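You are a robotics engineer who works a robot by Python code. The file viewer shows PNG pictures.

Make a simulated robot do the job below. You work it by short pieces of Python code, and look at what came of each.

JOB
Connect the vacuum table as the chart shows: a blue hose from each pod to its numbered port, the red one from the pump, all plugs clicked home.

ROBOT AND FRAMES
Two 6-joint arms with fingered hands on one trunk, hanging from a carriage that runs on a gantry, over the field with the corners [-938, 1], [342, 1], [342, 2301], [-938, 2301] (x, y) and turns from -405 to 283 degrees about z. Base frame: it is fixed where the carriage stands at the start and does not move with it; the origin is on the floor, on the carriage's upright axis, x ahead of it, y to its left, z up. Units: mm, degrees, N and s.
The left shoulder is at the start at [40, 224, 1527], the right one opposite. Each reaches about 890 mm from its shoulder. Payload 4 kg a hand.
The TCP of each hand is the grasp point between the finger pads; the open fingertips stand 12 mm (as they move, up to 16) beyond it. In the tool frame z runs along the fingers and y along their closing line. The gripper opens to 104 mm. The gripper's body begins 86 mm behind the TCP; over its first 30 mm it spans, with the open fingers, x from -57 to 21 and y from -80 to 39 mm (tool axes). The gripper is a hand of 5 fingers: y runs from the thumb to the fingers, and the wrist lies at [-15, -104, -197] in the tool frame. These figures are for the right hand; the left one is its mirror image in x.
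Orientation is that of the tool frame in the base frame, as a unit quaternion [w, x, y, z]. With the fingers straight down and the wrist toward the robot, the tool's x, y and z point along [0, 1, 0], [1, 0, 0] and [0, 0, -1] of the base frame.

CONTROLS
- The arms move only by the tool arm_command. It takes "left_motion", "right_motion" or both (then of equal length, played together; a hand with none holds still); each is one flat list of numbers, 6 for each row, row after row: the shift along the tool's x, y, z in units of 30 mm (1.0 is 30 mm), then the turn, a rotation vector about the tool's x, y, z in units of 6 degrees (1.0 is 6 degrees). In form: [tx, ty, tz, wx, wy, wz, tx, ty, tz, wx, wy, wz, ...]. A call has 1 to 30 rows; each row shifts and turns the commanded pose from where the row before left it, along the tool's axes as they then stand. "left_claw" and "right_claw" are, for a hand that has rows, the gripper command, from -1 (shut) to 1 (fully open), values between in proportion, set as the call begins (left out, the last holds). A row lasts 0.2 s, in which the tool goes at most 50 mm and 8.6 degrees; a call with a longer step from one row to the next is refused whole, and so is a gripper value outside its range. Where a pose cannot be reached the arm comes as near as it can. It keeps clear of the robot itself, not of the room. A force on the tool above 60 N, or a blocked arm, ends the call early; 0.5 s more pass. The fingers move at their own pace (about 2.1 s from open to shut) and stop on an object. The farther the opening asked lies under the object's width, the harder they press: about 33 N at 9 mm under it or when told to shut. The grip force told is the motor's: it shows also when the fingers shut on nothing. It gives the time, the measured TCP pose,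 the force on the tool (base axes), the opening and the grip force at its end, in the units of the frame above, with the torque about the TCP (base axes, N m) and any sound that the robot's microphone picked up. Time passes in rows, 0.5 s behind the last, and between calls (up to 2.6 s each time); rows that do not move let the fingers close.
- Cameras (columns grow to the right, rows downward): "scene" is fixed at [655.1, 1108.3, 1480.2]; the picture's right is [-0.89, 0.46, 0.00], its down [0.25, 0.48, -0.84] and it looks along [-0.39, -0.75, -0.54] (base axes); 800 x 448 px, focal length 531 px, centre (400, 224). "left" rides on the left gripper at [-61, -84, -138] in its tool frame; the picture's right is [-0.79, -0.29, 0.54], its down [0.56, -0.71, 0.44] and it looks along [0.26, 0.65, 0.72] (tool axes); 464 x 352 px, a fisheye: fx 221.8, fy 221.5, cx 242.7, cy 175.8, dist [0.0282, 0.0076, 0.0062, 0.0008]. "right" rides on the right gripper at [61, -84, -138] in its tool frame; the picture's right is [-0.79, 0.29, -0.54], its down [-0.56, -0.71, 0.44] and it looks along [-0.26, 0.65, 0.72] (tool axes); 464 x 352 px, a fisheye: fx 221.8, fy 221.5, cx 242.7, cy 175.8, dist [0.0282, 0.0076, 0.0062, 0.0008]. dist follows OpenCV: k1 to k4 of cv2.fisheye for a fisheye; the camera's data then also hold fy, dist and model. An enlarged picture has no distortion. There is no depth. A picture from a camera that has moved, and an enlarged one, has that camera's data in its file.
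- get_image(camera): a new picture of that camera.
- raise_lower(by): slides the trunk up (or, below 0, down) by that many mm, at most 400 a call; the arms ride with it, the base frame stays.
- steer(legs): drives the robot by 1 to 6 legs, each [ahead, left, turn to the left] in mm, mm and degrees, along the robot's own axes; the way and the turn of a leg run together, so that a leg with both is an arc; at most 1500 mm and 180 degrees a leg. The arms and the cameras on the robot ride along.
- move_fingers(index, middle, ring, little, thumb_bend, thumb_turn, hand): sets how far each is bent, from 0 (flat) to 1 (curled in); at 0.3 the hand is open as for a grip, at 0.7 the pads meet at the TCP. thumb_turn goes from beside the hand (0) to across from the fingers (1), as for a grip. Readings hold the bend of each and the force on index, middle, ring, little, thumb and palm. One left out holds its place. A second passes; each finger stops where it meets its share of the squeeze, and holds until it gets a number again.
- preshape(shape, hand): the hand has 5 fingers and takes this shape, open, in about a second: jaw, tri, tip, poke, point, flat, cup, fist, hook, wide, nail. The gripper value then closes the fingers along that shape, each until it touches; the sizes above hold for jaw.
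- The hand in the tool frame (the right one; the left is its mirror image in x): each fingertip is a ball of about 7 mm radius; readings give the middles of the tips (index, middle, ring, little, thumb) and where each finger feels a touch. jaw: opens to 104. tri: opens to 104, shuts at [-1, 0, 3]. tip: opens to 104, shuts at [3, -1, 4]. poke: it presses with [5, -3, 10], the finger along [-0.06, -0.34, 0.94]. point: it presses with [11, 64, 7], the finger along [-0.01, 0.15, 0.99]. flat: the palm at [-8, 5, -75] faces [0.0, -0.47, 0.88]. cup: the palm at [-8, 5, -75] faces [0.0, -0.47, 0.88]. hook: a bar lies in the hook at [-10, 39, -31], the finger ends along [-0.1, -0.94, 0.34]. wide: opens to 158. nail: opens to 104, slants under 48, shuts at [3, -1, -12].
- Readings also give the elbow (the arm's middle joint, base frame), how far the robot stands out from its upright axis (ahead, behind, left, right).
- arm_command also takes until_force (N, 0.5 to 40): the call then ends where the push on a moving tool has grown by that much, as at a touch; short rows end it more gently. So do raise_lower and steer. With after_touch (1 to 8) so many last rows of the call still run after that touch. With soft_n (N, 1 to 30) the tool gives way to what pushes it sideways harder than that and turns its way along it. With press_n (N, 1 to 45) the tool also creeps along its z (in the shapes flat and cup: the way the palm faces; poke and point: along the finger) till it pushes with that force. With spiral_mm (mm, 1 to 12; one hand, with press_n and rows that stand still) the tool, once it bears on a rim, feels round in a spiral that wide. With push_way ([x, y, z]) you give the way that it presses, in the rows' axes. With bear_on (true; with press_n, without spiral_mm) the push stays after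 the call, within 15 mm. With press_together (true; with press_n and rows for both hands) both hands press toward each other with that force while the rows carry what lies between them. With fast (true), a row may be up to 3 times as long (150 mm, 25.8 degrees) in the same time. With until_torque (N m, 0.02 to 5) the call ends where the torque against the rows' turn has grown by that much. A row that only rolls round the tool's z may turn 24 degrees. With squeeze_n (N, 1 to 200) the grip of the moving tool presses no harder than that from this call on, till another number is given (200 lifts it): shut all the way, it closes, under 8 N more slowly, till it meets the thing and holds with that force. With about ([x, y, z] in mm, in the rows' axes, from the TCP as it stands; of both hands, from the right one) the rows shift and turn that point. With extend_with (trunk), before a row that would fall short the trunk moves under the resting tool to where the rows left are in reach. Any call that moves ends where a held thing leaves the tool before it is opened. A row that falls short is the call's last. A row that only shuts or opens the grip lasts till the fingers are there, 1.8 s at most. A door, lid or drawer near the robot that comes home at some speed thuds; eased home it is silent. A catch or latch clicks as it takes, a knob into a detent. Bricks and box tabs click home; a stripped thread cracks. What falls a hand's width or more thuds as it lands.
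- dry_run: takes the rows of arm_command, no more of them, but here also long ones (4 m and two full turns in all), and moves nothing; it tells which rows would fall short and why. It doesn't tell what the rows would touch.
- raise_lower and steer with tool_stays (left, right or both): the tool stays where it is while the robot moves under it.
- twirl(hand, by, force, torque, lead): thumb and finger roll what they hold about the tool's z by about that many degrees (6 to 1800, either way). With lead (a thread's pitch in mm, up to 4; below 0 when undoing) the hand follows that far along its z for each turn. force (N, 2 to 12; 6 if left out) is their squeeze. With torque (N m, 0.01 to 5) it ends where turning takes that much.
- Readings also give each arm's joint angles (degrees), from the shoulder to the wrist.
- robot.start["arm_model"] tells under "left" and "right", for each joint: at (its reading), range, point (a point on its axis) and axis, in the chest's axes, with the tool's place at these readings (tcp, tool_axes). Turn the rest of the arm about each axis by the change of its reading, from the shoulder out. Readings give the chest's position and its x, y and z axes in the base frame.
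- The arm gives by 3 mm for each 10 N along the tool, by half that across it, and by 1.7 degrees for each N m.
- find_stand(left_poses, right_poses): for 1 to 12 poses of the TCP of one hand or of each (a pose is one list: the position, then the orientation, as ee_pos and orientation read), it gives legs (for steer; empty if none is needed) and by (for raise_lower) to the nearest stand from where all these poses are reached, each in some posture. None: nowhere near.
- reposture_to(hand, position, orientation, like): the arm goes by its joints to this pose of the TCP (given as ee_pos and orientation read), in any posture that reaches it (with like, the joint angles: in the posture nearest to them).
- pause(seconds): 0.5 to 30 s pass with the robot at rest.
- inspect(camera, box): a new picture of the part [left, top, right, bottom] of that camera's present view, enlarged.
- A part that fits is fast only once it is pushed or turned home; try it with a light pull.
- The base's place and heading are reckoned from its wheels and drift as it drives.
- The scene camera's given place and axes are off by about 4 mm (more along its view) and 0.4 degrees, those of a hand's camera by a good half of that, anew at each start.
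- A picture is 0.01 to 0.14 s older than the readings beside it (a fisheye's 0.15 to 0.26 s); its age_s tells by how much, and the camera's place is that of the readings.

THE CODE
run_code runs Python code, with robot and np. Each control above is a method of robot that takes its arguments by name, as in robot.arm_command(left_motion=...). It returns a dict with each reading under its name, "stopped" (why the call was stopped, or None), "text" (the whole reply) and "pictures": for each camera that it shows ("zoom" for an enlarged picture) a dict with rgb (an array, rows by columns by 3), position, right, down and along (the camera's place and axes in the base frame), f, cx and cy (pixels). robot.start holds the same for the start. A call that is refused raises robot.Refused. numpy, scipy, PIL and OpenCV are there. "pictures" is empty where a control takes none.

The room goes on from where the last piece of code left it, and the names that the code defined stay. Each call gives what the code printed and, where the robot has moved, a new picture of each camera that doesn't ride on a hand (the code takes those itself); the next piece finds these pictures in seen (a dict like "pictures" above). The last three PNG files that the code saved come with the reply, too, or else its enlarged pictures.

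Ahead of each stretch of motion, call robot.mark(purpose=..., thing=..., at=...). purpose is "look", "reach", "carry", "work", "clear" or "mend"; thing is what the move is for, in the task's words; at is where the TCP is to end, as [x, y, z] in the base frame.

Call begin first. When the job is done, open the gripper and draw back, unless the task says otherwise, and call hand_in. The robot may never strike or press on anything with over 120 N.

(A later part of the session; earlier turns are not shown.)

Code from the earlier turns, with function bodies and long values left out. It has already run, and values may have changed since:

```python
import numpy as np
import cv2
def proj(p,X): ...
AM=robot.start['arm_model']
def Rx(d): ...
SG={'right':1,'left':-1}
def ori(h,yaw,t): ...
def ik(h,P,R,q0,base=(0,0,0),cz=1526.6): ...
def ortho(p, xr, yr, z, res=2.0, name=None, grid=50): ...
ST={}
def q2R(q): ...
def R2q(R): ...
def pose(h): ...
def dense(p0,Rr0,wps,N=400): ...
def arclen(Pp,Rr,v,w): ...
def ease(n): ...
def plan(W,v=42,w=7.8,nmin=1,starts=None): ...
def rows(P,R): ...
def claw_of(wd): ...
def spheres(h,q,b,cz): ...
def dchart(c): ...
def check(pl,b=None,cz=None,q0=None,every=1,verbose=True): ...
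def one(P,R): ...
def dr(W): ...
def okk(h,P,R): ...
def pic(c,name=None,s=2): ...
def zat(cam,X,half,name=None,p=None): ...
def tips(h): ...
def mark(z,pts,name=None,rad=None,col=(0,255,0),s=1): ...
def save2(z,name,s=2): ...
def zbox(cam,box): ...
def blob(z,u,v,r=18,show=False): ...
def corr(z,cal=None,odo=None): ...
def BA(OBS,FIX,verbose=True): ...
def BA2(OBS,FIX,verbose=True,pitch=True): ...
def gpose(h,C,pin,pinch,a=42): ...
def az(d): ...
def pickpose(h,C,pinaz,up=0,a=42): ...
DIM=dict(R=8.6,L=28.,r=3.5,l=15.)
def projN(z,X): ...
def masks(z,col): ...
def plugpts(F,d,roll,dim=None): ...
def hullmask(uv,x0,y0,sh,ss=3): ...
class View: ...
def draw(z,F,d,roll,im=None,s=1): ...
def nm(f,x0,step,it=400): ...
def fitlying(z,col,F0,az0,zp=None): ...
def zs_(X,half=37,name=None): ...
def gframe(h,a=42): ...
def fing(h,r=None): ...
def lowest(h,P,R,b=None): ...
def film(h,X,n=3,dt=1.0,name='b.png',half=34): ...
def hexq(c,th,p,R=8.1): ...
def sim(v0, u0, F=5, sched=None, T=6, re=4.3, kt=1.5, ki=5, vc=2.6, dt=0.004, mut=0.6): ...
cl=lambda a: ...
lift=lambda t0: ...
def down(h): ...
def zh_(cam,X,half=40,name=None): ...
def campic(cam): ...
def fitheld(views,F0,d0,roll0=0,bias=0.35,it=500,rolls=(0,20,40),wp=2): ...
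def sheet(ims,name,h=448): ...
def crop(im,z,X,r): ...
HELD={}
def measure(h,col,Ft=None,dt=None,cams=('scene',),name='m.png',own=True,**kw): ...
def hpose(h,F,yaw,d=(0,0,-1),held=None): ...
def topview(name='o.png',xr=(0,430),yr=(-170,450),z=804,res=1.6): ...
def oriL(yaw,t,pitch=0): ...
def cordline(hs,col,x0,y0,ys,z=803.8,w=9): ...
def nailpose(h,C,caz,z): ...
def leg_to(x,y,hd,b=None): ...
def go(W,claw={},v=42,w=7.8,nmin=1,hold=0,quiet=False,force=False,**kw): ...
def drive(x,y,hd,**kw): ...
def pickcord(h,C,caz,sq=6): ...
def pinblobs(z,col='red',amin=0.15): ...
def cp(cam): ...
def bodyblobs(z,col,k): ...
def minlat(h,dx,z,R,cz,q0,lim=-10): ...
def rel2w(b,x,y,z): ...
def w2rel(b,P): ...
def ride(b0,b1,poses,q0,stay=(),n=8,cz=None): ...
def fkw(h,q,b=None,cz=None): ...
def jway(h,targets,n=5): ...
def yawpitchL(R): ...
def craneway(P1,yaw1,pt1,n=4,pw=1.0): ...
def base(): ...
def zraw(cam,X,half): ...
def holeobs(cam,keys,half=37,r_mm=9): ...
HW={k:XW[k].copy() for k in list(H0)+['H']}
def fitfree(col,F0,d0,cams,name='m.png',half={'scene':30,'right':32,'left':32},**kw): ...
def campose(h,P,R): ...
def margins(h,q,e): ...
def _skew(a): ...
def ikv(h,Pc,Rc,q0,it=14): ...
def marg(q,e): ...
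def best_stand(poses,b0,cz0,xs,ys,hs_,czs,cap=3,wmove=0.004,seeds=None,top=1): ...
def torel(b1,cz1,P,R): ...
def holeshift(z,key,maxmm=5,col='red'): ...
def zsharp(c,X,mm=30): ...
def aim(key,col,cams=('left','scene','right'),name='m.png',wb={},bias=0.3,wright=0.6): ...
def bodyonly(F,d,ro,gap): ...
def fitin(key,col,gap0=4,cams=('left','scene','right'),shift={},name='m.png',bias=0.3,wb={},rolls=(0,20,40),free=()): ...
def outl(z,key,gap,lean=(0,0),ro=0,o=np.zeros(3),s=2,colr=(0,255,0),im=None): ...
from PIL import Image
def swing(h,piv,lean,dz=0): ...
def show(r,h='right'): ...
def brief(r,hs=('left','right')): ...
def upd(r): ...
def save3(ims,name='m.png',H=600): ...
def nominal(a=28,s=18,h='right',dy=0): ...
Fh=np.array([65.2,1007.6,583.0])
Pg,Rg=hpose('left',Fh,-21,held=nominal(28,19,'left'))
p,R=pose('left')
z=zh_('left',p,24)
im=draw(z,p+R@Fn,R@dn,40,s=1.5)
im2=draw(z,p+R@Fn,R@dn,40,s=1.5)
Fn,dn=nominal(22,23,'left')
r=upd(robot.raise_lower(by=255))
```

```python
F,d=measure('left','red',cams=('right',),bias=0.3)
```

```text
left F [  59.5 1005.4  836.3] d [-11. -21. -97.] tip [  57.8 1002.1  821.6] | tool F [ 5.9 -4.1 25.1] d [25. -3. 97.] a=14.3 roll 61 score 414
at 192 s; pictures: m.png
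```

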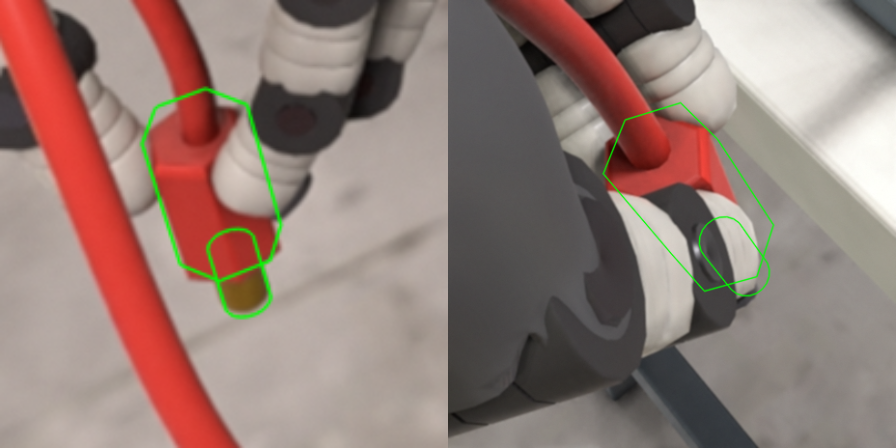

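```python
HELD['left']=(np.array([6,-3,26.]),np.array([0.25,-0.05,0.967]),40.)
b=base(); cz=ST['chest position'][2]; b1=(-300,790,-10)
Pi,Ri=hpose('left',HW['IN'],-35); print('seated',Pi,ik('left',Pi,Ri,ST['left_joint angles'],b1,cz)[:2])
Pa,Ra=hpose('left',HW['IN']+[-10,5,60],-35)
PRv=np.array([125,615,955.]); RRv=ori('right',42,25)
cpz=campose('right',PRv,RRv); print('cam',cpz['position'],proj(cpz,HW['IN']))
A={'left':torel(b1,cz,Pa,Ra),'right':torel(b1,cz,PRv,RRv)}; print(A['left'][0],A['right'][0])
W={'left':[A['left']],'right':[A['right']]}; q=check(plan(W)); print(dr(W))
_=ride(b,b1,A,q)
for s in np.linspace(0,1,6):
    bb=np.array(b)+(np.array(b1)-b)*s; print(rel2w(bb,*w2rel(b,A['left'][0])),rel2w(bb,*w2rel(b,A['right'][0])))
```

```text
seated [177.2 836.  866.6] (array([ 10.3,  -3.8,   0. ,  55.8,  38.4, -39.7, -45.2]), np.float64(1.095779596842396e-12))
cam [  64.6  556.5 1105.9] [192.7 139.3]
[  81.2 1138.3  926.6] [140.2 916.1 955. ]
left ikerr 0.0 chart (615, 'index', 0) qend [  2.  -5.   0.  77.  30. -51. -35.] maxdq 5.0 j2min -10.0 j6 -51.0 -49.0
right ikerr 0.0 chart (161, 'wrist', 1) qend [ 17.  -3.   0.  64.  41. -76. -52.] maxdq 10.0 j2min -3.0 j6 -82.0 -68.0
arms (155, 'index', 'index', 9)
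(7, ['every row is in reach'])
{'left': {'e': 0, 'ch': 480, 'j2': -5}, 'right': {'e': 0, 'ch': 141, 'j2': -3}, 'arms': 155} {'left': array([  2.,  -5.,   0.,  77.,  30., -51., -35.]), 'right': array([ 17.,  -3.,   0.,  64.,  41., -76., -52.])}
[  81.2 1138.3  926.6] [140.2 916.1 955. ]
[ 105.3 1081.5  926.6] [144.3 855.  955. ]
[ 126.  1023.1  926.6] [144.8 794.  955. ]
[143.3 963.4 926.6] [141.7 733.5 955. ]
[157.1 902.5 926.6] [135.1 673.7 955. ]
[167.2 841.  926.6] [125. 615. 955.]
at 192 s; pictures: scene
```

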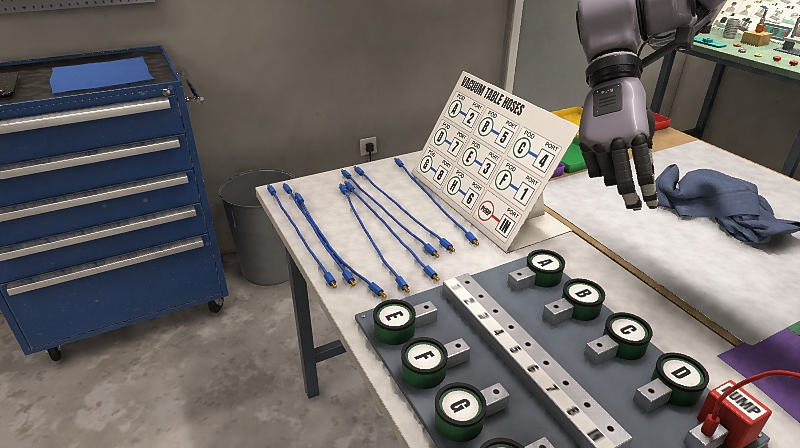

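```python
q0={h:np.array(ST[h+'_joint angles']) for h in('left','right')}
A={'left':pose('left'),'right':pose('right')}
_=ride(b,b1,A,q0,stay=('left',))
```

```text
{'left': {'e': 0, 'ch': 615, 'j2': -10}, 'right': {'e': 0, 'ch': 168, 'j2': 36}, 'arms': 321} {'left': array([-10.,  18.,   0.,  71.,  74., -42., -43.]), 'right': array([-14.,  36.,   0., 126.,  57., -68.,   8.])}
at 192 s; pictures: none, as the robot has not moved
```

```python
r=drive(*b1,tool_stays='left'); fing('left',r)
Pa,Ra=hpose('left',HW['IN']+[0,0,DIM['l']+12],-35)
p,R=pose('left')
W={'left':[(np.array([105,975,915.]),ori('left',-28,20)),(Pa+[-8,25,22],Ra),(Pa,Ra)],'right':[(PRv,RRv)]}; q=check(plan(W))
r=go(W,v=26,w=6,hold=1); fing('left',r)
a=pic('left','l.png'); a=pic('right','r.png')
```

```text
left pos [62.0, 1017.4, 860.8] F [-0.3, 0.9, 0.6] M [0.0, -0.05, 0.01] w 8.9 g 11.8
right pos [40.0, 477.1, 1161.0] F [0.3, 0.2, -0.3] M [0.03, 0.02, -0.01] w 29.5 g 0.1
t 196.6 base [-300.0, 793.8, -9.1] [-299.8, 792.5, 1571.3]
left bend [0.69, 0.68, 1.0, 1.0, 0.66, 1.0] ff [4.6, 7.6, 0.0, 0.0, 11.3, 0.0] tips [-5.7, 8.6, 3.1] [-0.2, -12.7, 3.3] touch [[-3.1, 5.4, 1.6], [8.5, 5.7, 3.7], None, None, [1.6, -8.5, 2.1]]
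left ikerr 0.0 chart (471, 'index', 8) qend [  7.  -5.   0.  65.  33. -45. -40.] maxdq 10.0 j2min -5.0 j6 -51.0 -42.0
right ikerr 0.0 chart (111, 'wrist', 4) qend [ 16.  -2.   0.  65.  42. -76. -51.] maxdq 11.0 j2min -2.0 j6 -81.0 -68.0
arms (161, 'index', 'index', 8)
13 rows, t 199.6
left pos [176.1, 836.2, 893.0] F [0.4, -0.2, -0.5] M [-0.05, -0.02, -0.04] w 8.9 g 11.7
right pos [124.3, 614.1, 954.0] F [0.1, -0.4, -0.2] M [-0.01, 0.02, 0.02] w 29.5 g 0.1
left bend [0.69, 0.67, 1.0, 1.0, 0.66, 1.0] ff [5.1, 7.1, 0.1, 0.0, 10.6, 0.0] tips [-5.7, 8.6, 3.1] [-0.1, -12.2, 1.8] touch [[-2.9, 6.0, 2.1], [8.8, 6.4, 4.0], None, None, [0.9, -7.0, 2.8]]
at 200 s; pictures: scene, l.png, r.png
```

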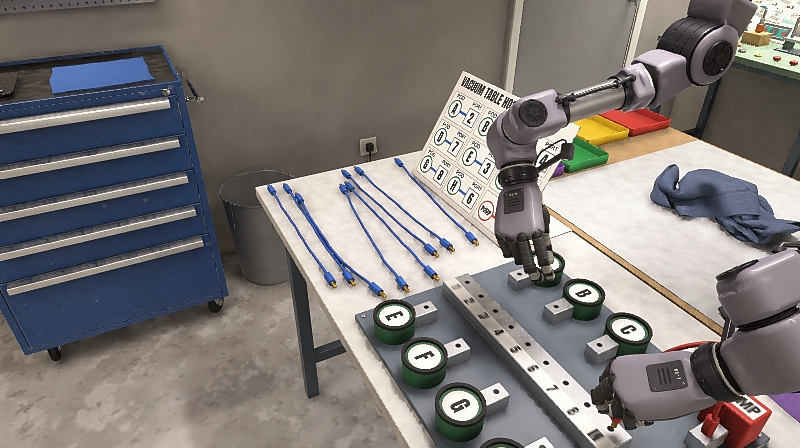

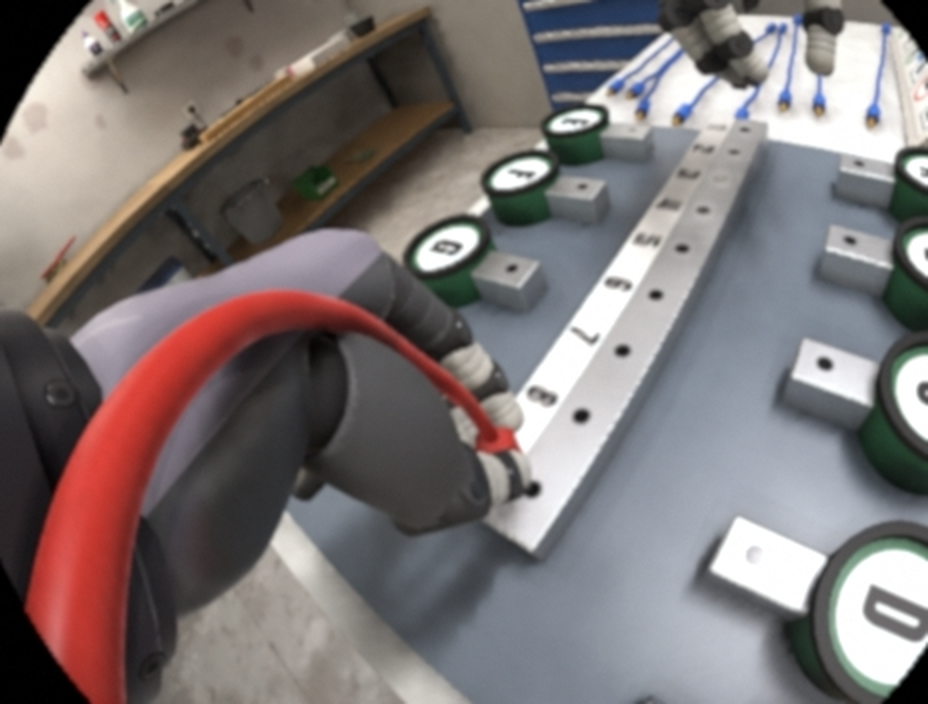

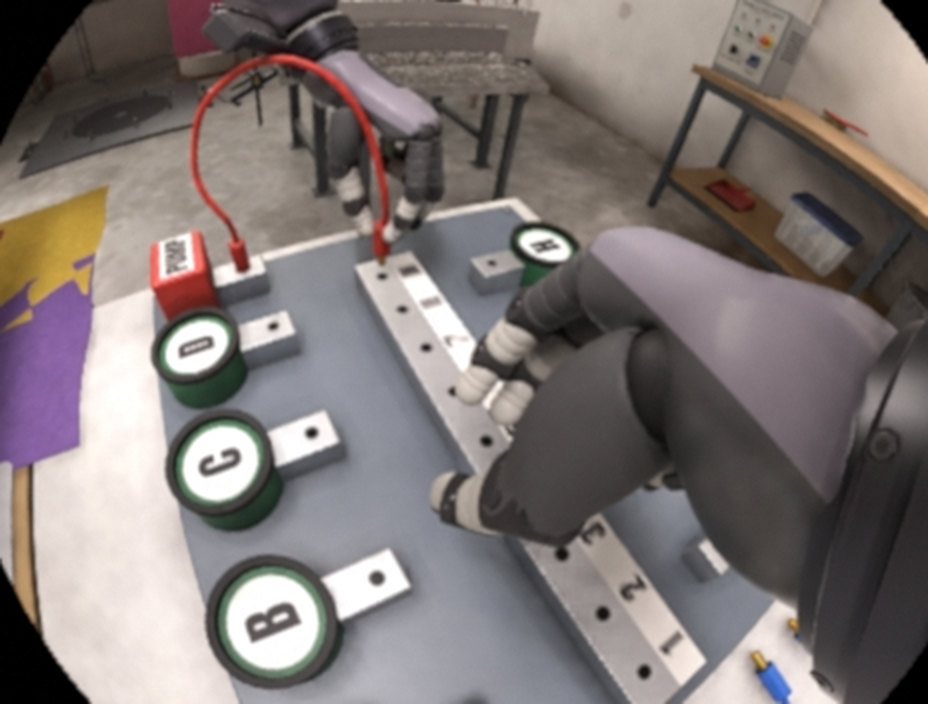

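```python
def aim(key,col,h='right',cams=('left','scene','right'),name='m.png',wb={},bias=0.3,wown=0.6,maxmm=6):
    p,R=pose(h); F0=p+R@HELD[h][0]; d0=R@HELD[h][1]; Vs=[];zs=[]; Xc=(F0+HW[key])/2+[0,0,4]
    for c in cams:
        z=zsharp(c,Xc+([0,0,8] if c==h else 0),32); hs_=holeshift(z,key,maxmm); ok=hs_ and hs_[2]>(0.75 if c==h else 0.36)
        if hs_: print('  %s hole shift %.1f %.1f q %.2f%s'%(c,hs_[0]/hs_[3],hs_[1]/hs_[3],hs_[2],'' if ok else ' unused'))
        if ok and c!='scene': z['cx']+=hs_[0]; z['cy']+=hs_[1]
        v=View(z,col,F0-5*d0,36); k=wb.get(c,1.)
        if c==h and not ok: v.sc*=wown
        if c not in(h,'scene') and not ok: v.sc*=0.15
        v.score=(lambda f,k:(lambda F,d,ro,**kw:f(F,d,ro,wb=k,**kw)))(v.score,k); Vs.append(v); zs.append(z)
    F,d,ro,sc=fitheld(Vs,F0,d0,bias=bias,wp=4,rolls=(0,30))
    HELD[h]=(R.T@(F-p),R.T@d,ro); ims=[]
    for z in zs:
        im=draw(z,F,d,ro); an=np.radians(np.arange(24)*15); cv2.polylines(im,[((projN(z,HW[key]+np.c_[np.cos(an),np.sin(an),0*an]*4.2)-.5)*16).astype(np.int32)],True,(255,255,0),1,cv2.LINE_AA,4)
        ims.append(crop(im,z,Xc,38))
    sheet(ims,name); dt=HELD[h][1]
    print('tip-hole',F+d*DIM['l']-HW[key],'d',np.round(d*100),'| tool F',HELD[h][0],'a=%.1f'%np.degrees(np.arctan2(-SG[h]*dt[0],dt[2])),'dy %.0f'%np.degrees(dt[1]),'score',round(sc))
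    return F,d
F,d=aim('IN','red','left')
```

```text
left hole shift 0.4 0.6 q 0.84
  scene hole shift 0.0 0.0 q 0.97
  right hole shift -0.7 1.7 q 1.00
tip-hole [ 1.4  4.2 10.7] d [   3.    7. -100.] | tool F [ 9.8 -2.9 25.6] a=19.0 dy -4 score 680
at 200 s; pictures: m.png
```

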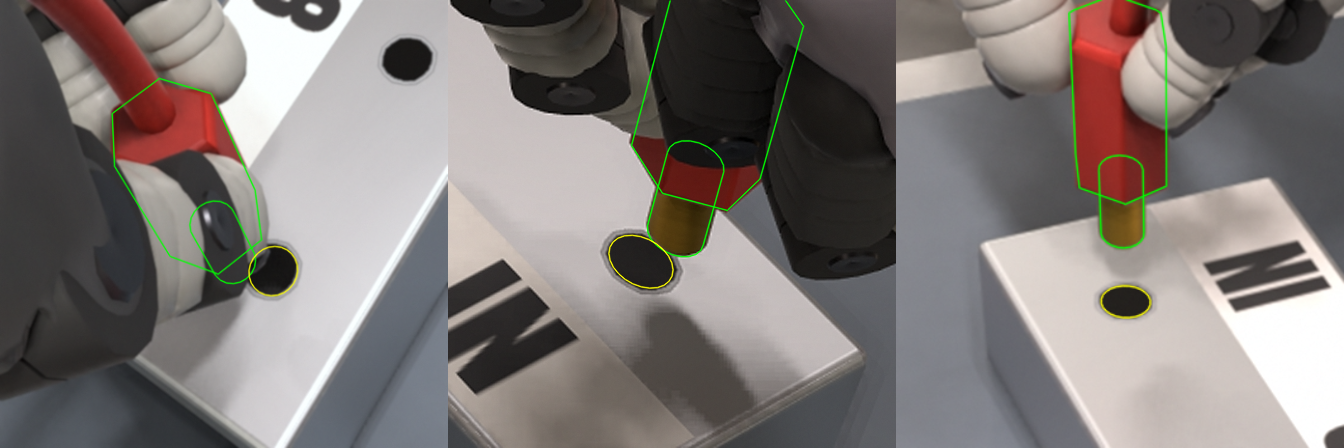

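```python
def yawof(R): return float(np.degrees(np.arctan2(R[1,1],R[0,1])))
def enter(h,key,yaw,depth=14,uf=3.5,v=4):
    W=[hpose(h,HW[key]+[0,0,DIM['l']+z_],yaw) for z_ in (4,0,-depth)]
    p,R=pose(h)
    if (p+R@HELD[h][0])[2]-DIM['l']-HW[key][2]<5.5: W=[hpose(h,HW[key]+[0,0,DIM['l']+1.5],yaw)]+W[2:]
    r=go({h:W},v=v,w=2.5,quiet=True,until_force=uf); show(r,h); status(h,key); return r
def status(h,key):
    p,R=pose(h); F=p+R@HELD[h][0]; d=R@HELD[h][1]; g=F[2]-HW[key][2]
    Ff=np.array(ST.get(h+'_contact_force')); M=np.array(ST[h+'_moment'])-np.cross((HW[key]-[0,0,4]-p)/1000,Ff)
    print('  rigid model: gap %.1f'%g,'axis at hole',(F+d*g/-d[2]-HW[key])[:2],'d',np.round(d*100),'moment at hole',np.round(M*100),'Ncm')
robot.mark(purpose='work',thing='red hose plug into port IN',at=[float(x) for x in hpose('left',HW['IN'],-35)[0]])
r=enter('left','IN',-35)
Xc=HW['IN']+[0,0,12]
def look(Xc,cams=('left','scene','right'),name='m.png'):
    ims=[]
    for c in cams:
        z=zsharp(c,Xc,32); ims.append(crop(z['rgb'],z,Xc,36))
    sheet(ims,name)
look(Xc)
```

```text
9 rows, t 201.6
STOPPED: stopped in row 8 (left hand): the force on the tool changed by as much as was asked; the commanded pose now lies on the row's line, as far along as the tool got
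left pos [178.2, 834.5, 878.3] F [-0.8, 0.6, -2.1] M [0.03, 0.06, -0.02] w 8.9 g 12.0
t 201.6 {'ee_pos': [178.2, 834.5, 878.3], 'contact_force': [-0.8, 0.6, -2.1], 'moment': [0.03, 0.06, -0.02], 'gripper_width': 8.9, 'grasp_force': 12.0, 'finger forces': [5.5, 6.8, 0.0, 0.1, 11.4, 0.0]} | heard: None
  rigid model: gap 11.0 axis at hole [ 2.7 -0.4] d [   1.    0. -100.] moment at hole [ 1.  3. -2.] Ncm
at 202 s; pictures: scene, m.png
```

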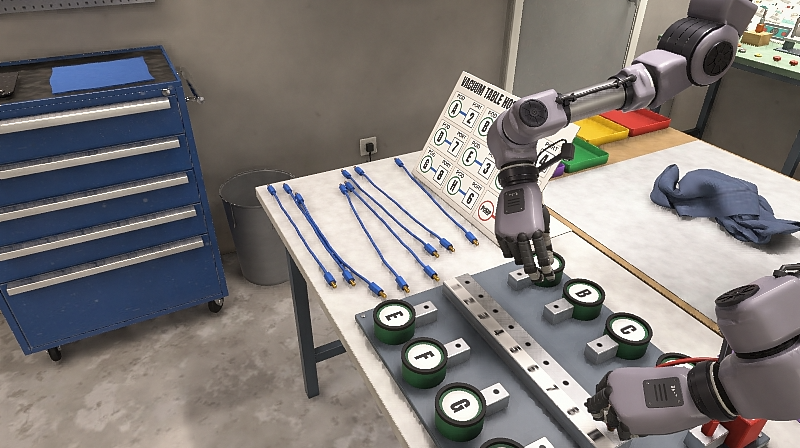

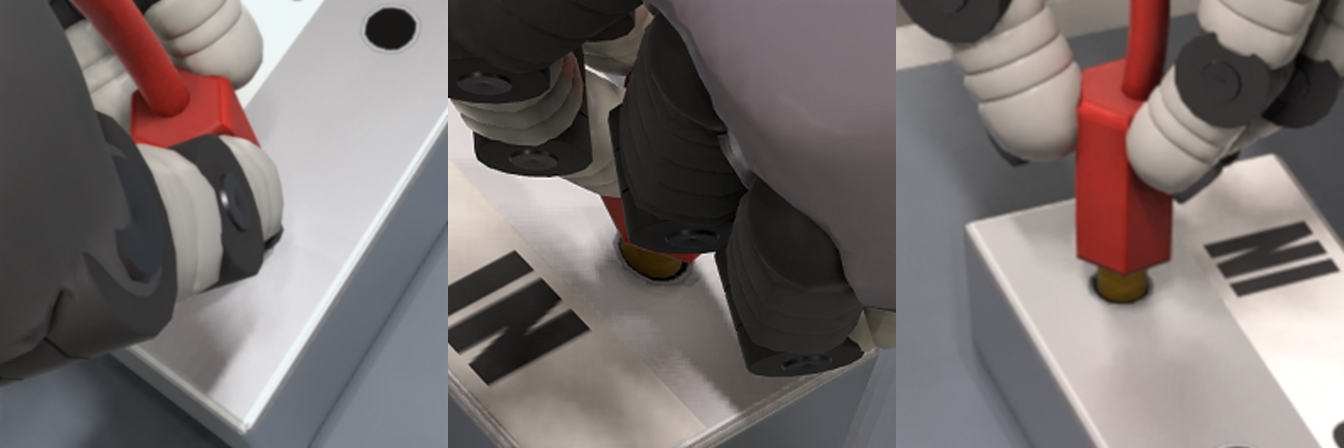

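```python
def offaxis(h,key):
    p,R=pose(h); F=p+R@HELD[h][0]; d=R@HELD[h][1]; G=F-d*22; return np.r_[(G-HW[key])[:2],0],F[2]-HW[key][2]
def presshome(h,key,N=14,ff=0.17,n=8,sq=None):
    p,R=pose(h); o,g=offaxis(h,key); f0=max(0,ST[h+'_contact_force'][2])
    dl=-o-az(base()[2])*ff*max(0,N-f0); st=lambda k:[float(x) for x in list(R.T@dl*k/30)+[0,0,0]]
    kw={h+'_motion':st(0.6)+st(0.25)+st(0.15)+[0.]*6*(n-3)}
    if sq: kw.update({'squeeze_n':sq,h+'_claw':-1})
    r=upd(robot.arm_command(**kw,press_n=N,push_way=down(h))); show(r,h); status(h,key); return r
r=presshome('left','IN'); look(Xc)
```

```text
t 203.4 {'ee_pos': [176.6, 835.5, 869.7], 'contact_force': [-0.2, 0.8, 12.4], 'mean force': [-0.56, 1.01, 11.2], 'moment': [-0.01, 0.02, -0.05], 'gripper_width': 10.1, 'grasp_force': 11.5, 'finger forces': [5.4, 8.4, 0.1, 0.1, 13.7, 0.0]} | heard: None
  rigid model: gap 2.4 axis at hole [1.2 0.5] d [   1.    0. -100.] moment at hole [-5. -0. -5.] Ncm
at 203 s; pictures: scene, m.png
```

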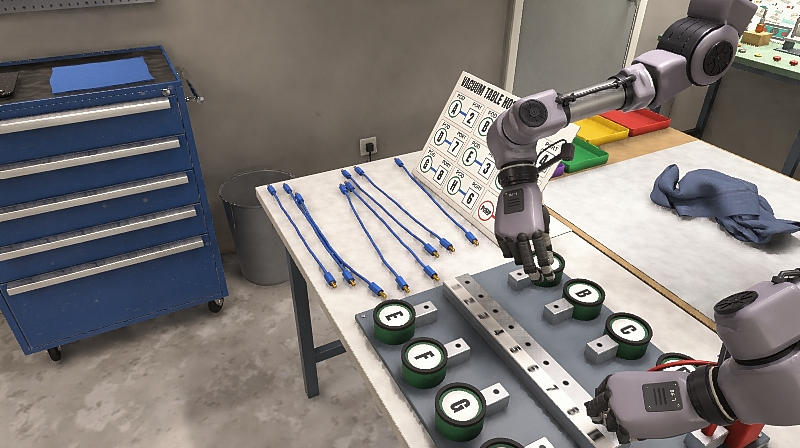

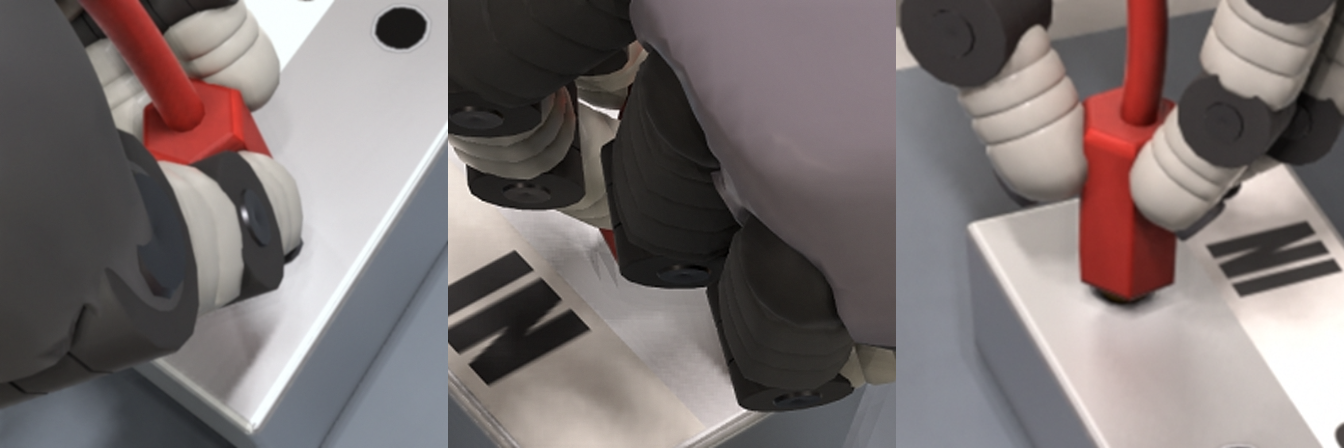

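```python
x=fitin('IN','red',gap0=4,cams=('left','right'),free=('right',))
```

```text
IN gap 5.7, rear leans x 3.2 y -2.4 deg, roll -11 shifts [-0.1  1.5] score 391
at 203 s; pictures: m.png
```

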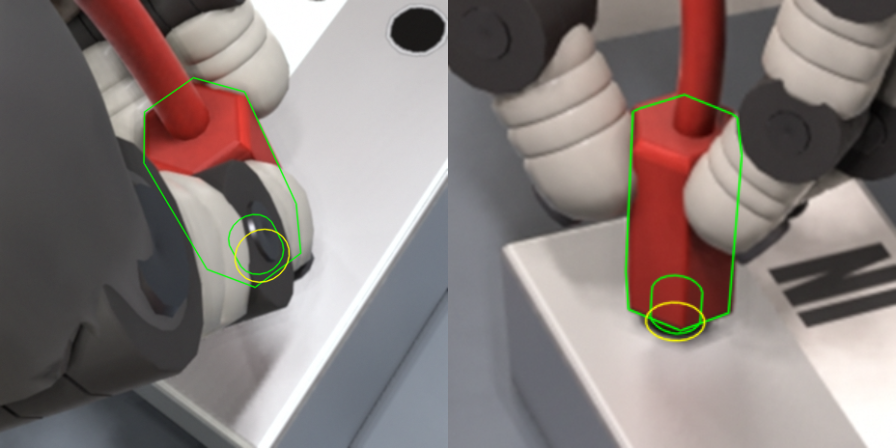

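```python
p,R=pose('left'); P1,R1=swing('left',HW['IN']-[0,0,4],(3,-2)); P1=P1-az(base()[2])*1.5
r=go({'left':[(P1,R1)]},claw={'left':-1},v=3,w=2.2,hold=4,quiet=True,squeeze_n=24,press_n=22,push_way=down('left')); show(r,'left'); status('left','IN'); look(Xc)
```

```text
** heard snap at 204.8
t 204.8 {'ee_pos': [174.3, 835.1, 864.5], 'contact_force': [-2.6, 0.2, 20.9], 'mean force': [-1.71, 0.11, 18.62], 'moment': [0.03, 0.04, -0.08], 'gripper_width': 7.6, 'grasp_force': 24.2, 'finger forces': [12.5, 15.2, 0.0, 0.1, 27.1, 0.0]} | heard: snap
  rigid model: gap -2.8 axis at hole [ 0.  -0.8] d [   6.   -4. -100.] moment at hole [-0. -1. -8.] Ncm
at 205 s; pictures: scene, m.png
```

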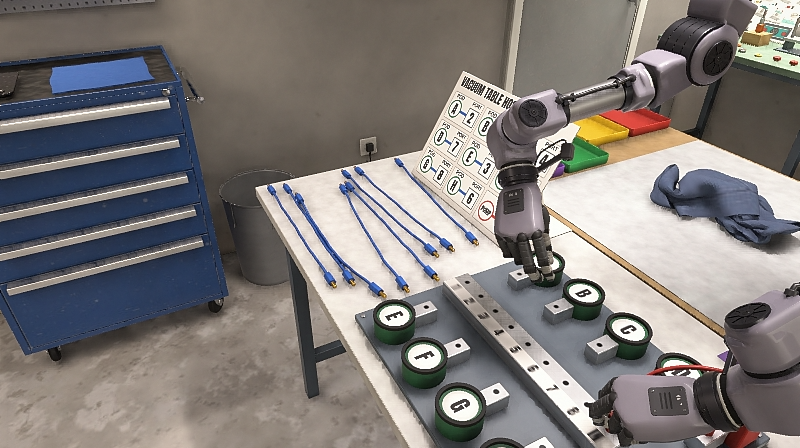

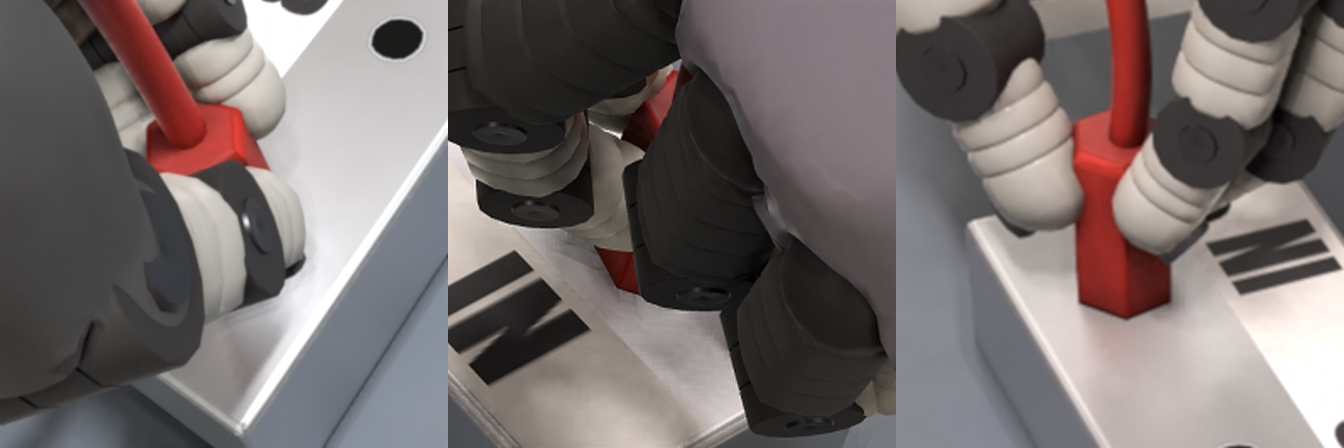

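```python
def pullcheck(h,key,N=4.0):
    p,R=pose(h); f=np.array(ST[h+'_contact_force']); df=f[2]+N
    dl=np.array([0,0,0.33*df])+az(base()[2])*0.2*df+np.r_[f[:2],0]*0.3
    r=go({h:[(p+dl,R)]},v=5,hold=3,quiet=True); show(r,h); print('  rose',round(r[h+'_ee_pos'][2]-p[2],1)); return r
robot.mark(purpose='work',thing='red hose plug in port IN (light pull check)',at=[float(x) for x in pose('left')[0]])
r=pullcheck('left','IN')
```

```text
t 205.9 {'ee_pos': [175.3, 834.7, 866.3], 'contact_force': [-0.2, -0.5, 3.7], 'mean force': [-0.59, -0.59, 3.88], 'moment': [0.0, 0.01, -0.06], 'gripper_width': 7.5, 'grasp_force': 24.2, 'finger forces': [11.0, 14.3, 0.0, 0.1, 23.2, 0.0]} | heard: None
  rose 1.8
at 206 s; pictures: scene
```

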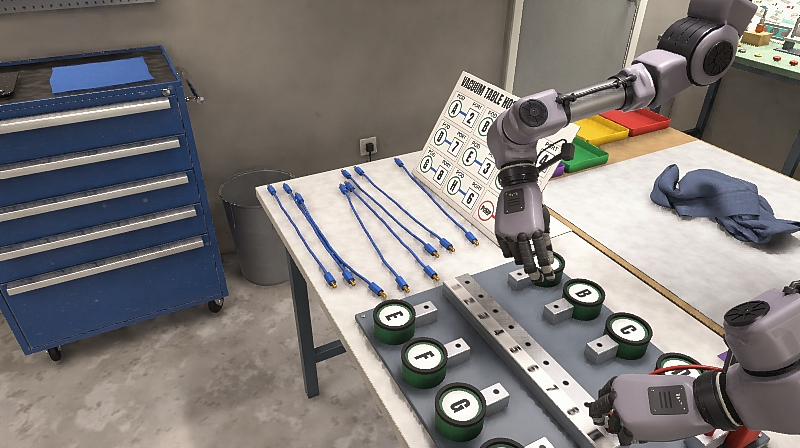

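```python
def pullcheck(h,key,N=4.0,k=0.47):
    p,R=pose(h); f=np.array(ST[h+'_contact_force']); df=f[2]+N
    dl=np.array([0,0,k*df])+az(base()[2])*0.2*df+np.r_[f[:2],0]*0.3
    r=go({h:[(p+dl,R)]},v=6,hold=3,quiet=True); show(r,h); print('  rose',round(r[h+'_ee_pos'][2]-p[2],1)); return r
r=pullcheck('left','IN'); look(Xc)
```

```text
t 207.0 {'ee_pos': [175.5, 835.0, 866.9], 'contact_force': [0.0, 0.6, -6.5], 'mean force': [-0.13, -0.13, -5.33], 'moment': [-0.01, 0.02, -0.06], 'gripper_width': 7.1, 'grasp_force': 24.3, 'finger forces': [10.1, 13.2, 0.0, 0.0, 21.3, 0.0]} | heard: None
  rose 0.6
at 207 s; pictures: scene, m.png
```

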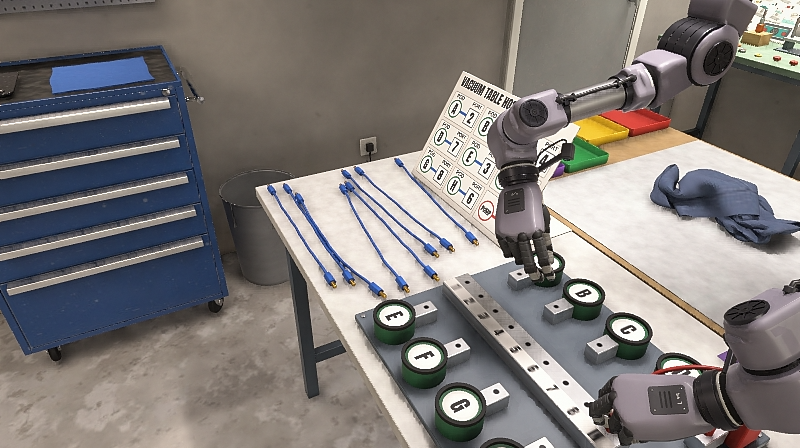

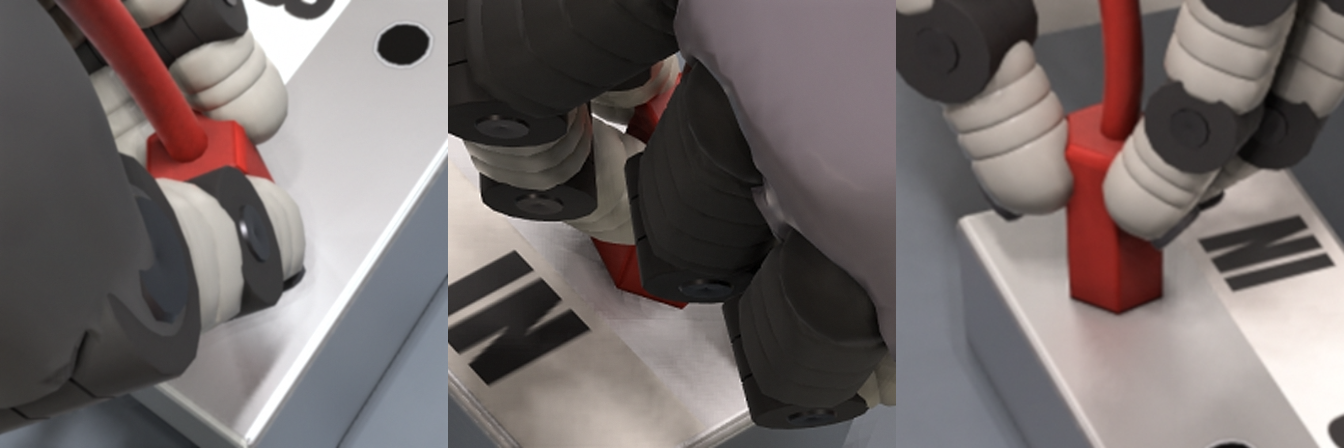

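```python
from scipy.optimize import minimize
def arch2d(span,L=375,n=30,g=1.0):
    ds=L/n; lam=110.
    def pts(th): return np.r_[[[0,0]],np.cumsum(np.c_[np.cos(th),np.sin(th)]*ds,0)]
    def E(th):
        t=np.r_[np.pi/2,th,-np.pi/2]; w=np.r_[2,np.ones(n-1),2]
        return (w*np.diff(t)**2).sum()/ds*0.5*100+g*100*(pts(th)[:,1].sum()*ds)/lam**3
    s=minimize(E,np.linspace(np.pi/2,-np.pi/2,n),constraints={'type':'eq','fun':lambda th:(pts(th)[-1]-[span,0])/100},method='SLSQP',options={'maxiter':300})
    return pts(s.x)
PAIRS={'G':'p8','H':'p6','D':'p7','B':'p5','C':'p4','E':'p3','A':'p2','F':'p1','P':'IN'}
ARCH={}
for k,v in PAIRS.items():
    a_,b_=HW[k],HW[v]; sp=np.linalg.norm(b_-a_); q=arch2d(sp); u=(b_-a_)/sp
    ARCH[k]=np.r_[[a_+[0,0,15]],a_+[0,0,30]+q[:,:1]*u+q[:,1:]*[0,0,1.],[b_+[0,0,15]]]; print(k,round(sp),'top',round(ARCH[k][:,2].max()),'bulge',round(-q[:,0].min()))
pr=cp('right'); im=cv2.resize(pr['rgb'],None,fx=2,fy=2,interpolation=cv2.INTER_CUBIC)
for X in ARCH['P']: cv2.circle(im,tuple(int(t*2) for t in proj(pr,X)),2,(0,255,0),-1)
HSP=np.array([[7,10,3,7],[9,22,-10,9],[11,32,-32,10],[11,28,-52,10],[11,20,-72,12],[-10,10,4,7],[-10,22,-9,9],[-10,32,-30,10],[-10,28,-52,10],[-10,20,-72,12],[-30,20,-45,13],[-30,-2,-60,11],[-47,12,-52,12],[-45,-4,-66,11],[-40,15,-78,16],
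 [0,-11,2,7],[0,-24,-12,10],[0,-36,-38,14],[0,-40,-65,18],[0,-15,-95,22],[-30,-15,-95,26],[-15,-45,-115,34],[-15,-70,-150,42],[-15,-104,-197,52],[61,-84,-138,20],[40,-88,-155,12]],float)
def hsph(h,P,R): return P+(HSP[:,:3]*[SG[h],1,1])@R.T,HSP[:,3]
c,rr=hsph('left',*pose('left'))
for X,r_ in zip(c,rr): cv2.circle(im,tuple(int(t*2) for t in proj(pr,X)),int(r_*2*222/np.linalg.norm(X-pr['position'])),(255,255,0),1)
Image.fromarray(im).save('a.png')
hs=topview('o.png')
```

```text
G 131 top 1021 bulge 3
H 155 top 1016 bulge 1
D 125 top 1022 bulge 4
B 115 top 1023 bulge 6
C 144 top 1018 bulge 2
E 123 top 1022 bulge 4
A 106 top 1024 bulge 8
F 167 top 1013 bulge 0
P 132 top 1020 bulge 3
at 207 s; pictures: a.png, o.png
```

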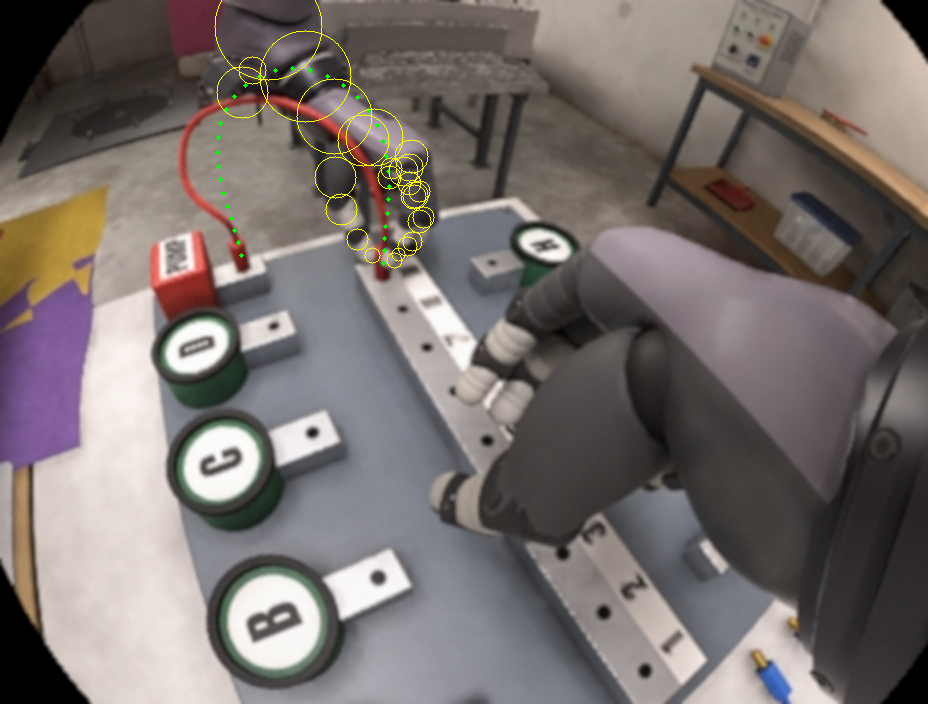

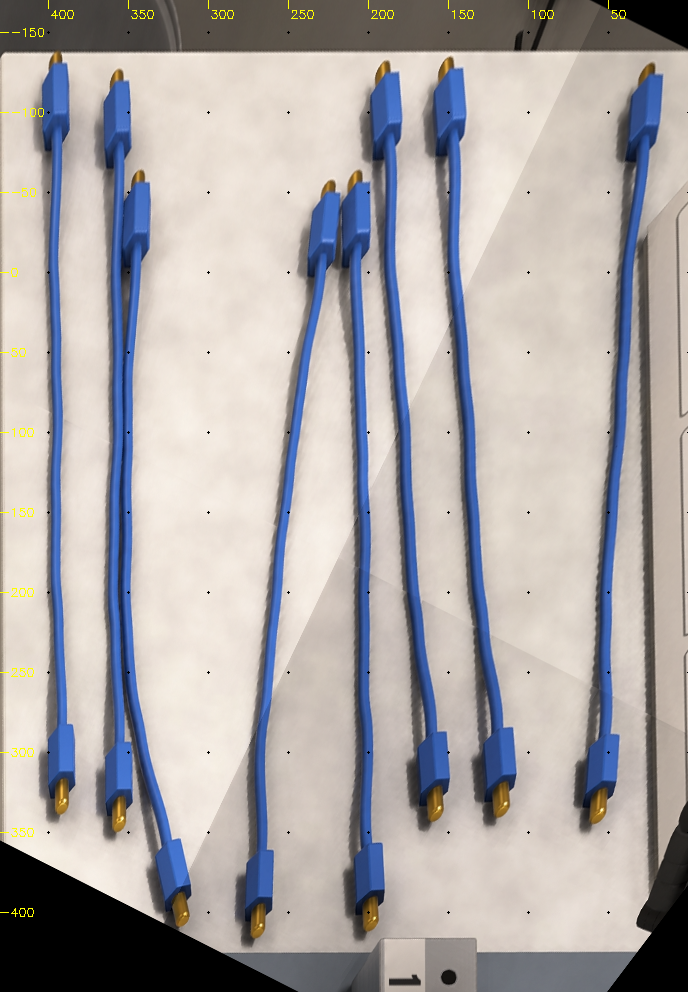

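```python
import itertools
def dens(A,st=5):
    s=np.r_[0,np.cumsum(np.linalg.norm(np.diff(A,axis=0),axis=1))]; t=np.arange(0,s[-1],st); return np.stack([np.interp(t,s,A[:,k]) for k in range(3)],1)
AD={k:dens(v) for k,v in ARCH.items()}
def HN(h): return nominal(17,22,h,-5)
YAW=np.arange(-180,180,10)
CLR={}
for pod,port in PAIRS.items():
    if pod=='P': continue
    for key in (pod,port):
        for h in('left','right'):
            for y in YAW:
                cs=[hsph(h,*hpose(h,HW[key]+[0,0,dz],y,held=HN(h))) for dz in (0,28)]
                c=np.r_[cs[0][0],cs[1][0]]; rr=np.r_[cs[0][1],cs[1][1]]
                CLR[key,h,y]={k:(np.linalg.norm(c[:,None]-A[None],axis=2)-rr[:,None]).min()-3.3 for k,A in AD.items() if k!=pod}
wrap=lambda a:(a+180)%360-180
def options(pod,done,hr=(-60,115)):
    out=[]
    for kl,kr in ((pod,PAIRS[pod]),(PAIRS[pod],pod)):
        v=HW[kl]-HW[kr]; h0=np.degrees(np.arctan2(v[1],v[0]))-90
        for yl in YAW:
            if not -65<=wrap(yl-h0)<=35: continue
            cl=min(CLR[kl,'left',yl][k] for k in done)
            for yr in YAW:
                if not -35<=wrap(yr-h0)<=65: continue
                dy=wrap(yr-yl)
                if not 30<=dy<=100: continue
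                hd=wrap(yl+dy/2)
                if not hr[0]<=hd<=hr[1]: continue
                cr=min(CLR[kr,'right',yr][k] for k in done)
                cost=sum(max(0,20-c_)**1.5 for c_ in (cl,cr))+0.15*abs(hd)+0.004*(wrap(yl-h0+20)**2+wrap(yr-h0-20)**2)
                out.append((round(cost,1),kl,int(yl),round(cl),kr,int(yr),round(cr),round(hd),round(wrap(h0))))
    return sorted(out)
pods=list('ABCDEFGH'); bestS={frozenset():(0,[])}
for n in range(8):
    for S in [s for s in bestS if len(s)==n]:
        for k in pods:
            if k in S: continue
            o=options(k,list(S)+['P'])[0]; T=S|{k}; c=bestS[S][0]+o[0]
            if T not in bestS or c<bestS[T][0]: bestS[T]=(c,bestS[S][1]+[(k,o)])
c,seq=bestS[frozenset(pods)]; print(c); [print(s) for s in seq]
print('descending'); done=['P']
for k in 'GDHBCEAF': print(k,options(k,done)[0]); done.append(k)
```

```text
406.8
('D', (np.float64(8.6), 'D', 40, 20, 'p7', 70, 49, 55, 56))
('H', (np.float64(5.6), 'H', -50, 33, 'p6', -10, 29, -30, -42))
('B', (np.float64(79.5), 'B', 70, 102, 'p5', 100, 5, 85, 116))
('C', (np.float64(10.8), 'C', 10, 25, 'p4', 40, 18, 25, 46))
('E', (np.float64(87.7), 'p3', 80, 4, 'E', 110, 111, 95, 58))
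('A', (np.float64(64.5), 'A', 40, 38, 'p2', 70, 8, 55, 101))
('F', (np.float64(10.3), 'F', -70, 21, 'p1', 20, 20, -25, -39))
('G', (np.float64(139.8), 'p8', 60, -4, 'G', 110, 23, 85, 53))
descending
G (np.float64(97.5), 'p8', 80, 3, 'G', 110, 120, 95, 53)
D (np.float64(48.8), 'D', 40, 20, 'p7', 70, 8, 55, 56)
H (np.float64(5.6), 'H', -50, 33, 'p6', -10, 29, -30, -42)
B (np.float64(79.5), 'B', 70, 102, 'p5', 100, 5, 85, 116)
C (np.float64(10.8), 'C', 10, 25, 'p4', 40, 18, 25, 46)
E (np.float64(87.7), 'p3', 80, 4, 'E', 110, 111, 95, 58)
A (np.float64(64.5), 'A', 40, 38, 'p2', 70, 8, 55, 101)
F (np.float64(55.2), 'F', -80, 8, 'p1', 20, 20, -30, -39)
at 207 s; pictures: none, as the robot has not moved
```

```python
def rod(th0,L,lam,mp,tip=None,tipz=None,n=36,init=None):
    """planar hose clamped at the origin with angle th0 (deg), plug at the far end; optional tip position / tip height"""
    ds=L/n
    def geo(x):
        P=np.r_[[[0,0]],np.cumsum(np.c_[np.cos(x[:n]),np.sin(x[:n])]*ds,0)]; e=np.array([np.cos(x[n]),np.sin(x[n])]); return P,e
    def E(x):
        P,e=geo(x); t=np.r_[np.radians(th0),x]; w=np.r_[2,np.ones(n-1),2]
        return 100*((w*np.diff(t)**2).sum()/ds*0.5+((P[1:,1]+P[:-1,1]).sum()/2*ds+mp*(P[-1,1]+20*e[1]))/lam**3)
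    T=lambda x:geo(x)[0][-1]+45*geo(x)[1]; cons=[]
    if tip is not None: cons=[{'type':'eq','fun':lambda x:(T(x)-tip)/100}]
    elif tipz is not None: cons=[{'type':'ineq','fun':lambda x:(T(x)[1]-tipz)/100}]
    x0=np.maximum(np.radians(th0)-np.arange(n+1)*ds/50,-1.4) if init is None else init
    s=minimize(E,x0,constraints=cons,method='SLSQP',options={'maxiter':400}); P,e=geo(s.x); return P,e,T(s.x),s.x
for lam in (110,125,140,160):
    for mp in (100,200,350):
        P,e,T,_=rod(90,378,lam,mp); P2,e2,T2,_=rod(0,189,lam,mp,n=18)
        print(lam,mp,'hang: rear',P[-1].round(),'top',P[:,1].max().round(),'| crane tip',T2.round(),'tilt',round(90+np.degrees(np.arctan2(e2[1],e2[0]))))
```

```text
110 100 hang: rear [ 126. -262.] top 30.0 | crane tip [ 128. -181.] tilt 20
110 200 hang: rear [ 108. -276.] top 27.0 | crane tip [ 100. -195.] tilt 11
110 350 hang: rear [  92. -289.] top 23.0 | crane tip [  79. -203.] tilt 5
125 100 hang: rear [ 159. -233.] top 37.0 | crane tip [ 155. -162.] tilt 30
125 200 hang: rear [ 134. -251.] top 33.0 | crane tip [ 123. -183.] tilt 18
125 350 hang: rear [ 114. -269.] top 29.0 | crane tip [  98. -195.] tilt 9
140 100 hang: rear [ 196. -197.] top 45.0 | crane tip [ 178. -140.] tilt 40
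140 200 hang: rear [ 164. -224.] top 40.0 | crane tip [ 146. -168.] tilt 26
140 350 hang: rear [ 137. -247.] top 34.0 | crane tip [ 117. -185.] tilt 15
160 100 hang: rear [ 247. -137.] top 59.0 | crane tip [ 201. -111.] tilt 51
160 200 hang: rear [ 206. -181.] top 50.0 | crane tip [ 173. -145.] tilt 37
160 350 hang: rear [ 171. -214.] top 43.0 | crane tip [ 144. -169.] tilt 24
at 207 s; pictures: none, as the robot has not moved
```

```python
LAM,MP,LH=120,230,372
for be in (0,15,25,35):
    P,e,T,x=rod(90-be,LH,LAM,MP); print(be,'tip rel rear',T.round(),'tilt',round(90+np.degrees(np.arctan2(e[1],e[0]))))
    for dz,dy_ in ((20,20),(40,40),(60,60),(40,80),(80,100)):
        P,e,T2,_=rod(90-be,LH,LAM,MP,tip=T+[dy_,dz],init=x); print('    pinned',dy_,dz,'tilt',round(90+np.degrees(np.arctan2(e[1],e[0]))),'max out',P[:,0].max().round())
P,e,T,x=rod(0,186,LAM,MP,n=18); print('crane',T.round(),round(90+np.degrees(np.arctan2(e[1],e[0]))))
for dy_,dz in ((5,5),(10,10),(20,10),(20,20),(30,20)):
    P,e,T2,_=rod(0,186,LAM,MP,tip=T+[dy_,dz],init=x,n=18); print('    pinned',dy_,dz,'tilt',round(90+np.degrees(np.arctan2(e[1],e[0]))))
print(AM['left']['range'],AM['right']['range'])
```

```text
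0 tip rel rear [ 122. -302.] tilt 2
    pinned 20 20 tilt 2 max out 141.0
    pinned 40 40 tilt 3 max out 160.0
    pinned 60 60 tilt 6 max out 178.0
    pinned 80 40 tilt 19 max out 187.0
    pinned 100 80 tilt 19 max out 208.0
15 tip rel rear [ 120. -317.] tilt 1
    pinned 20 20 tilt 1 max out 140.0
    pinned 40 40 tilt 1 max out 159.0
    pinned 60 60 tilt 2 max out 178.0
    pinned 80 40 tilt 18 max out 187.0
    pinned 100 80 tilt 15 max out 209.0
25 tip rel rear [ 118. -328.] tilt 1
    pinned 20 20 tilt 0 max out 138.0
    pinned 40 40 tilt -1 max out 158.0
    pinned 60 60 tilt 0 max out 178.0
    pinned 80 40 tilt 17 max out 185.0
    pinned 100 80 tilt 12 max out 209.0
35 tip rel rear [ 115. -337.] tilt 1
    pinned 20 20 tilt -1 max out 136.0
    pinned 40 40 tilt -2 max out 157.0
    pinned 60 60 tilt -3 max out 178.0
    pinned 80 40 tilt 15 max out 183.0
    pinned 100 80 tilt 8 max out 208.0
crane [ 110. -187.] 14
    pinned 5 5 tilt 13
    pinned 10 10 tilt 13
    pinned 20 10 tilt 21
    pinned 20 20 tilt 13
    pinned 30 20 tilt 22
[[-66.0, 170.0], [-23.0, 147.0], [0.0, 0.0], [2.0, 144.0], [-164.0, 164.0], [-115.0, 115.0], [-172.0, 172.0]] [[-66.0, 170.0], [-23.0, 147.0], [0.0, 0.0], [2.0, 144.0], [-164.0, 164.0], [-115.0, 115.0], [-172.0, 172.0]]
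at 207 s; pictures: none, as the robot has not moved
```

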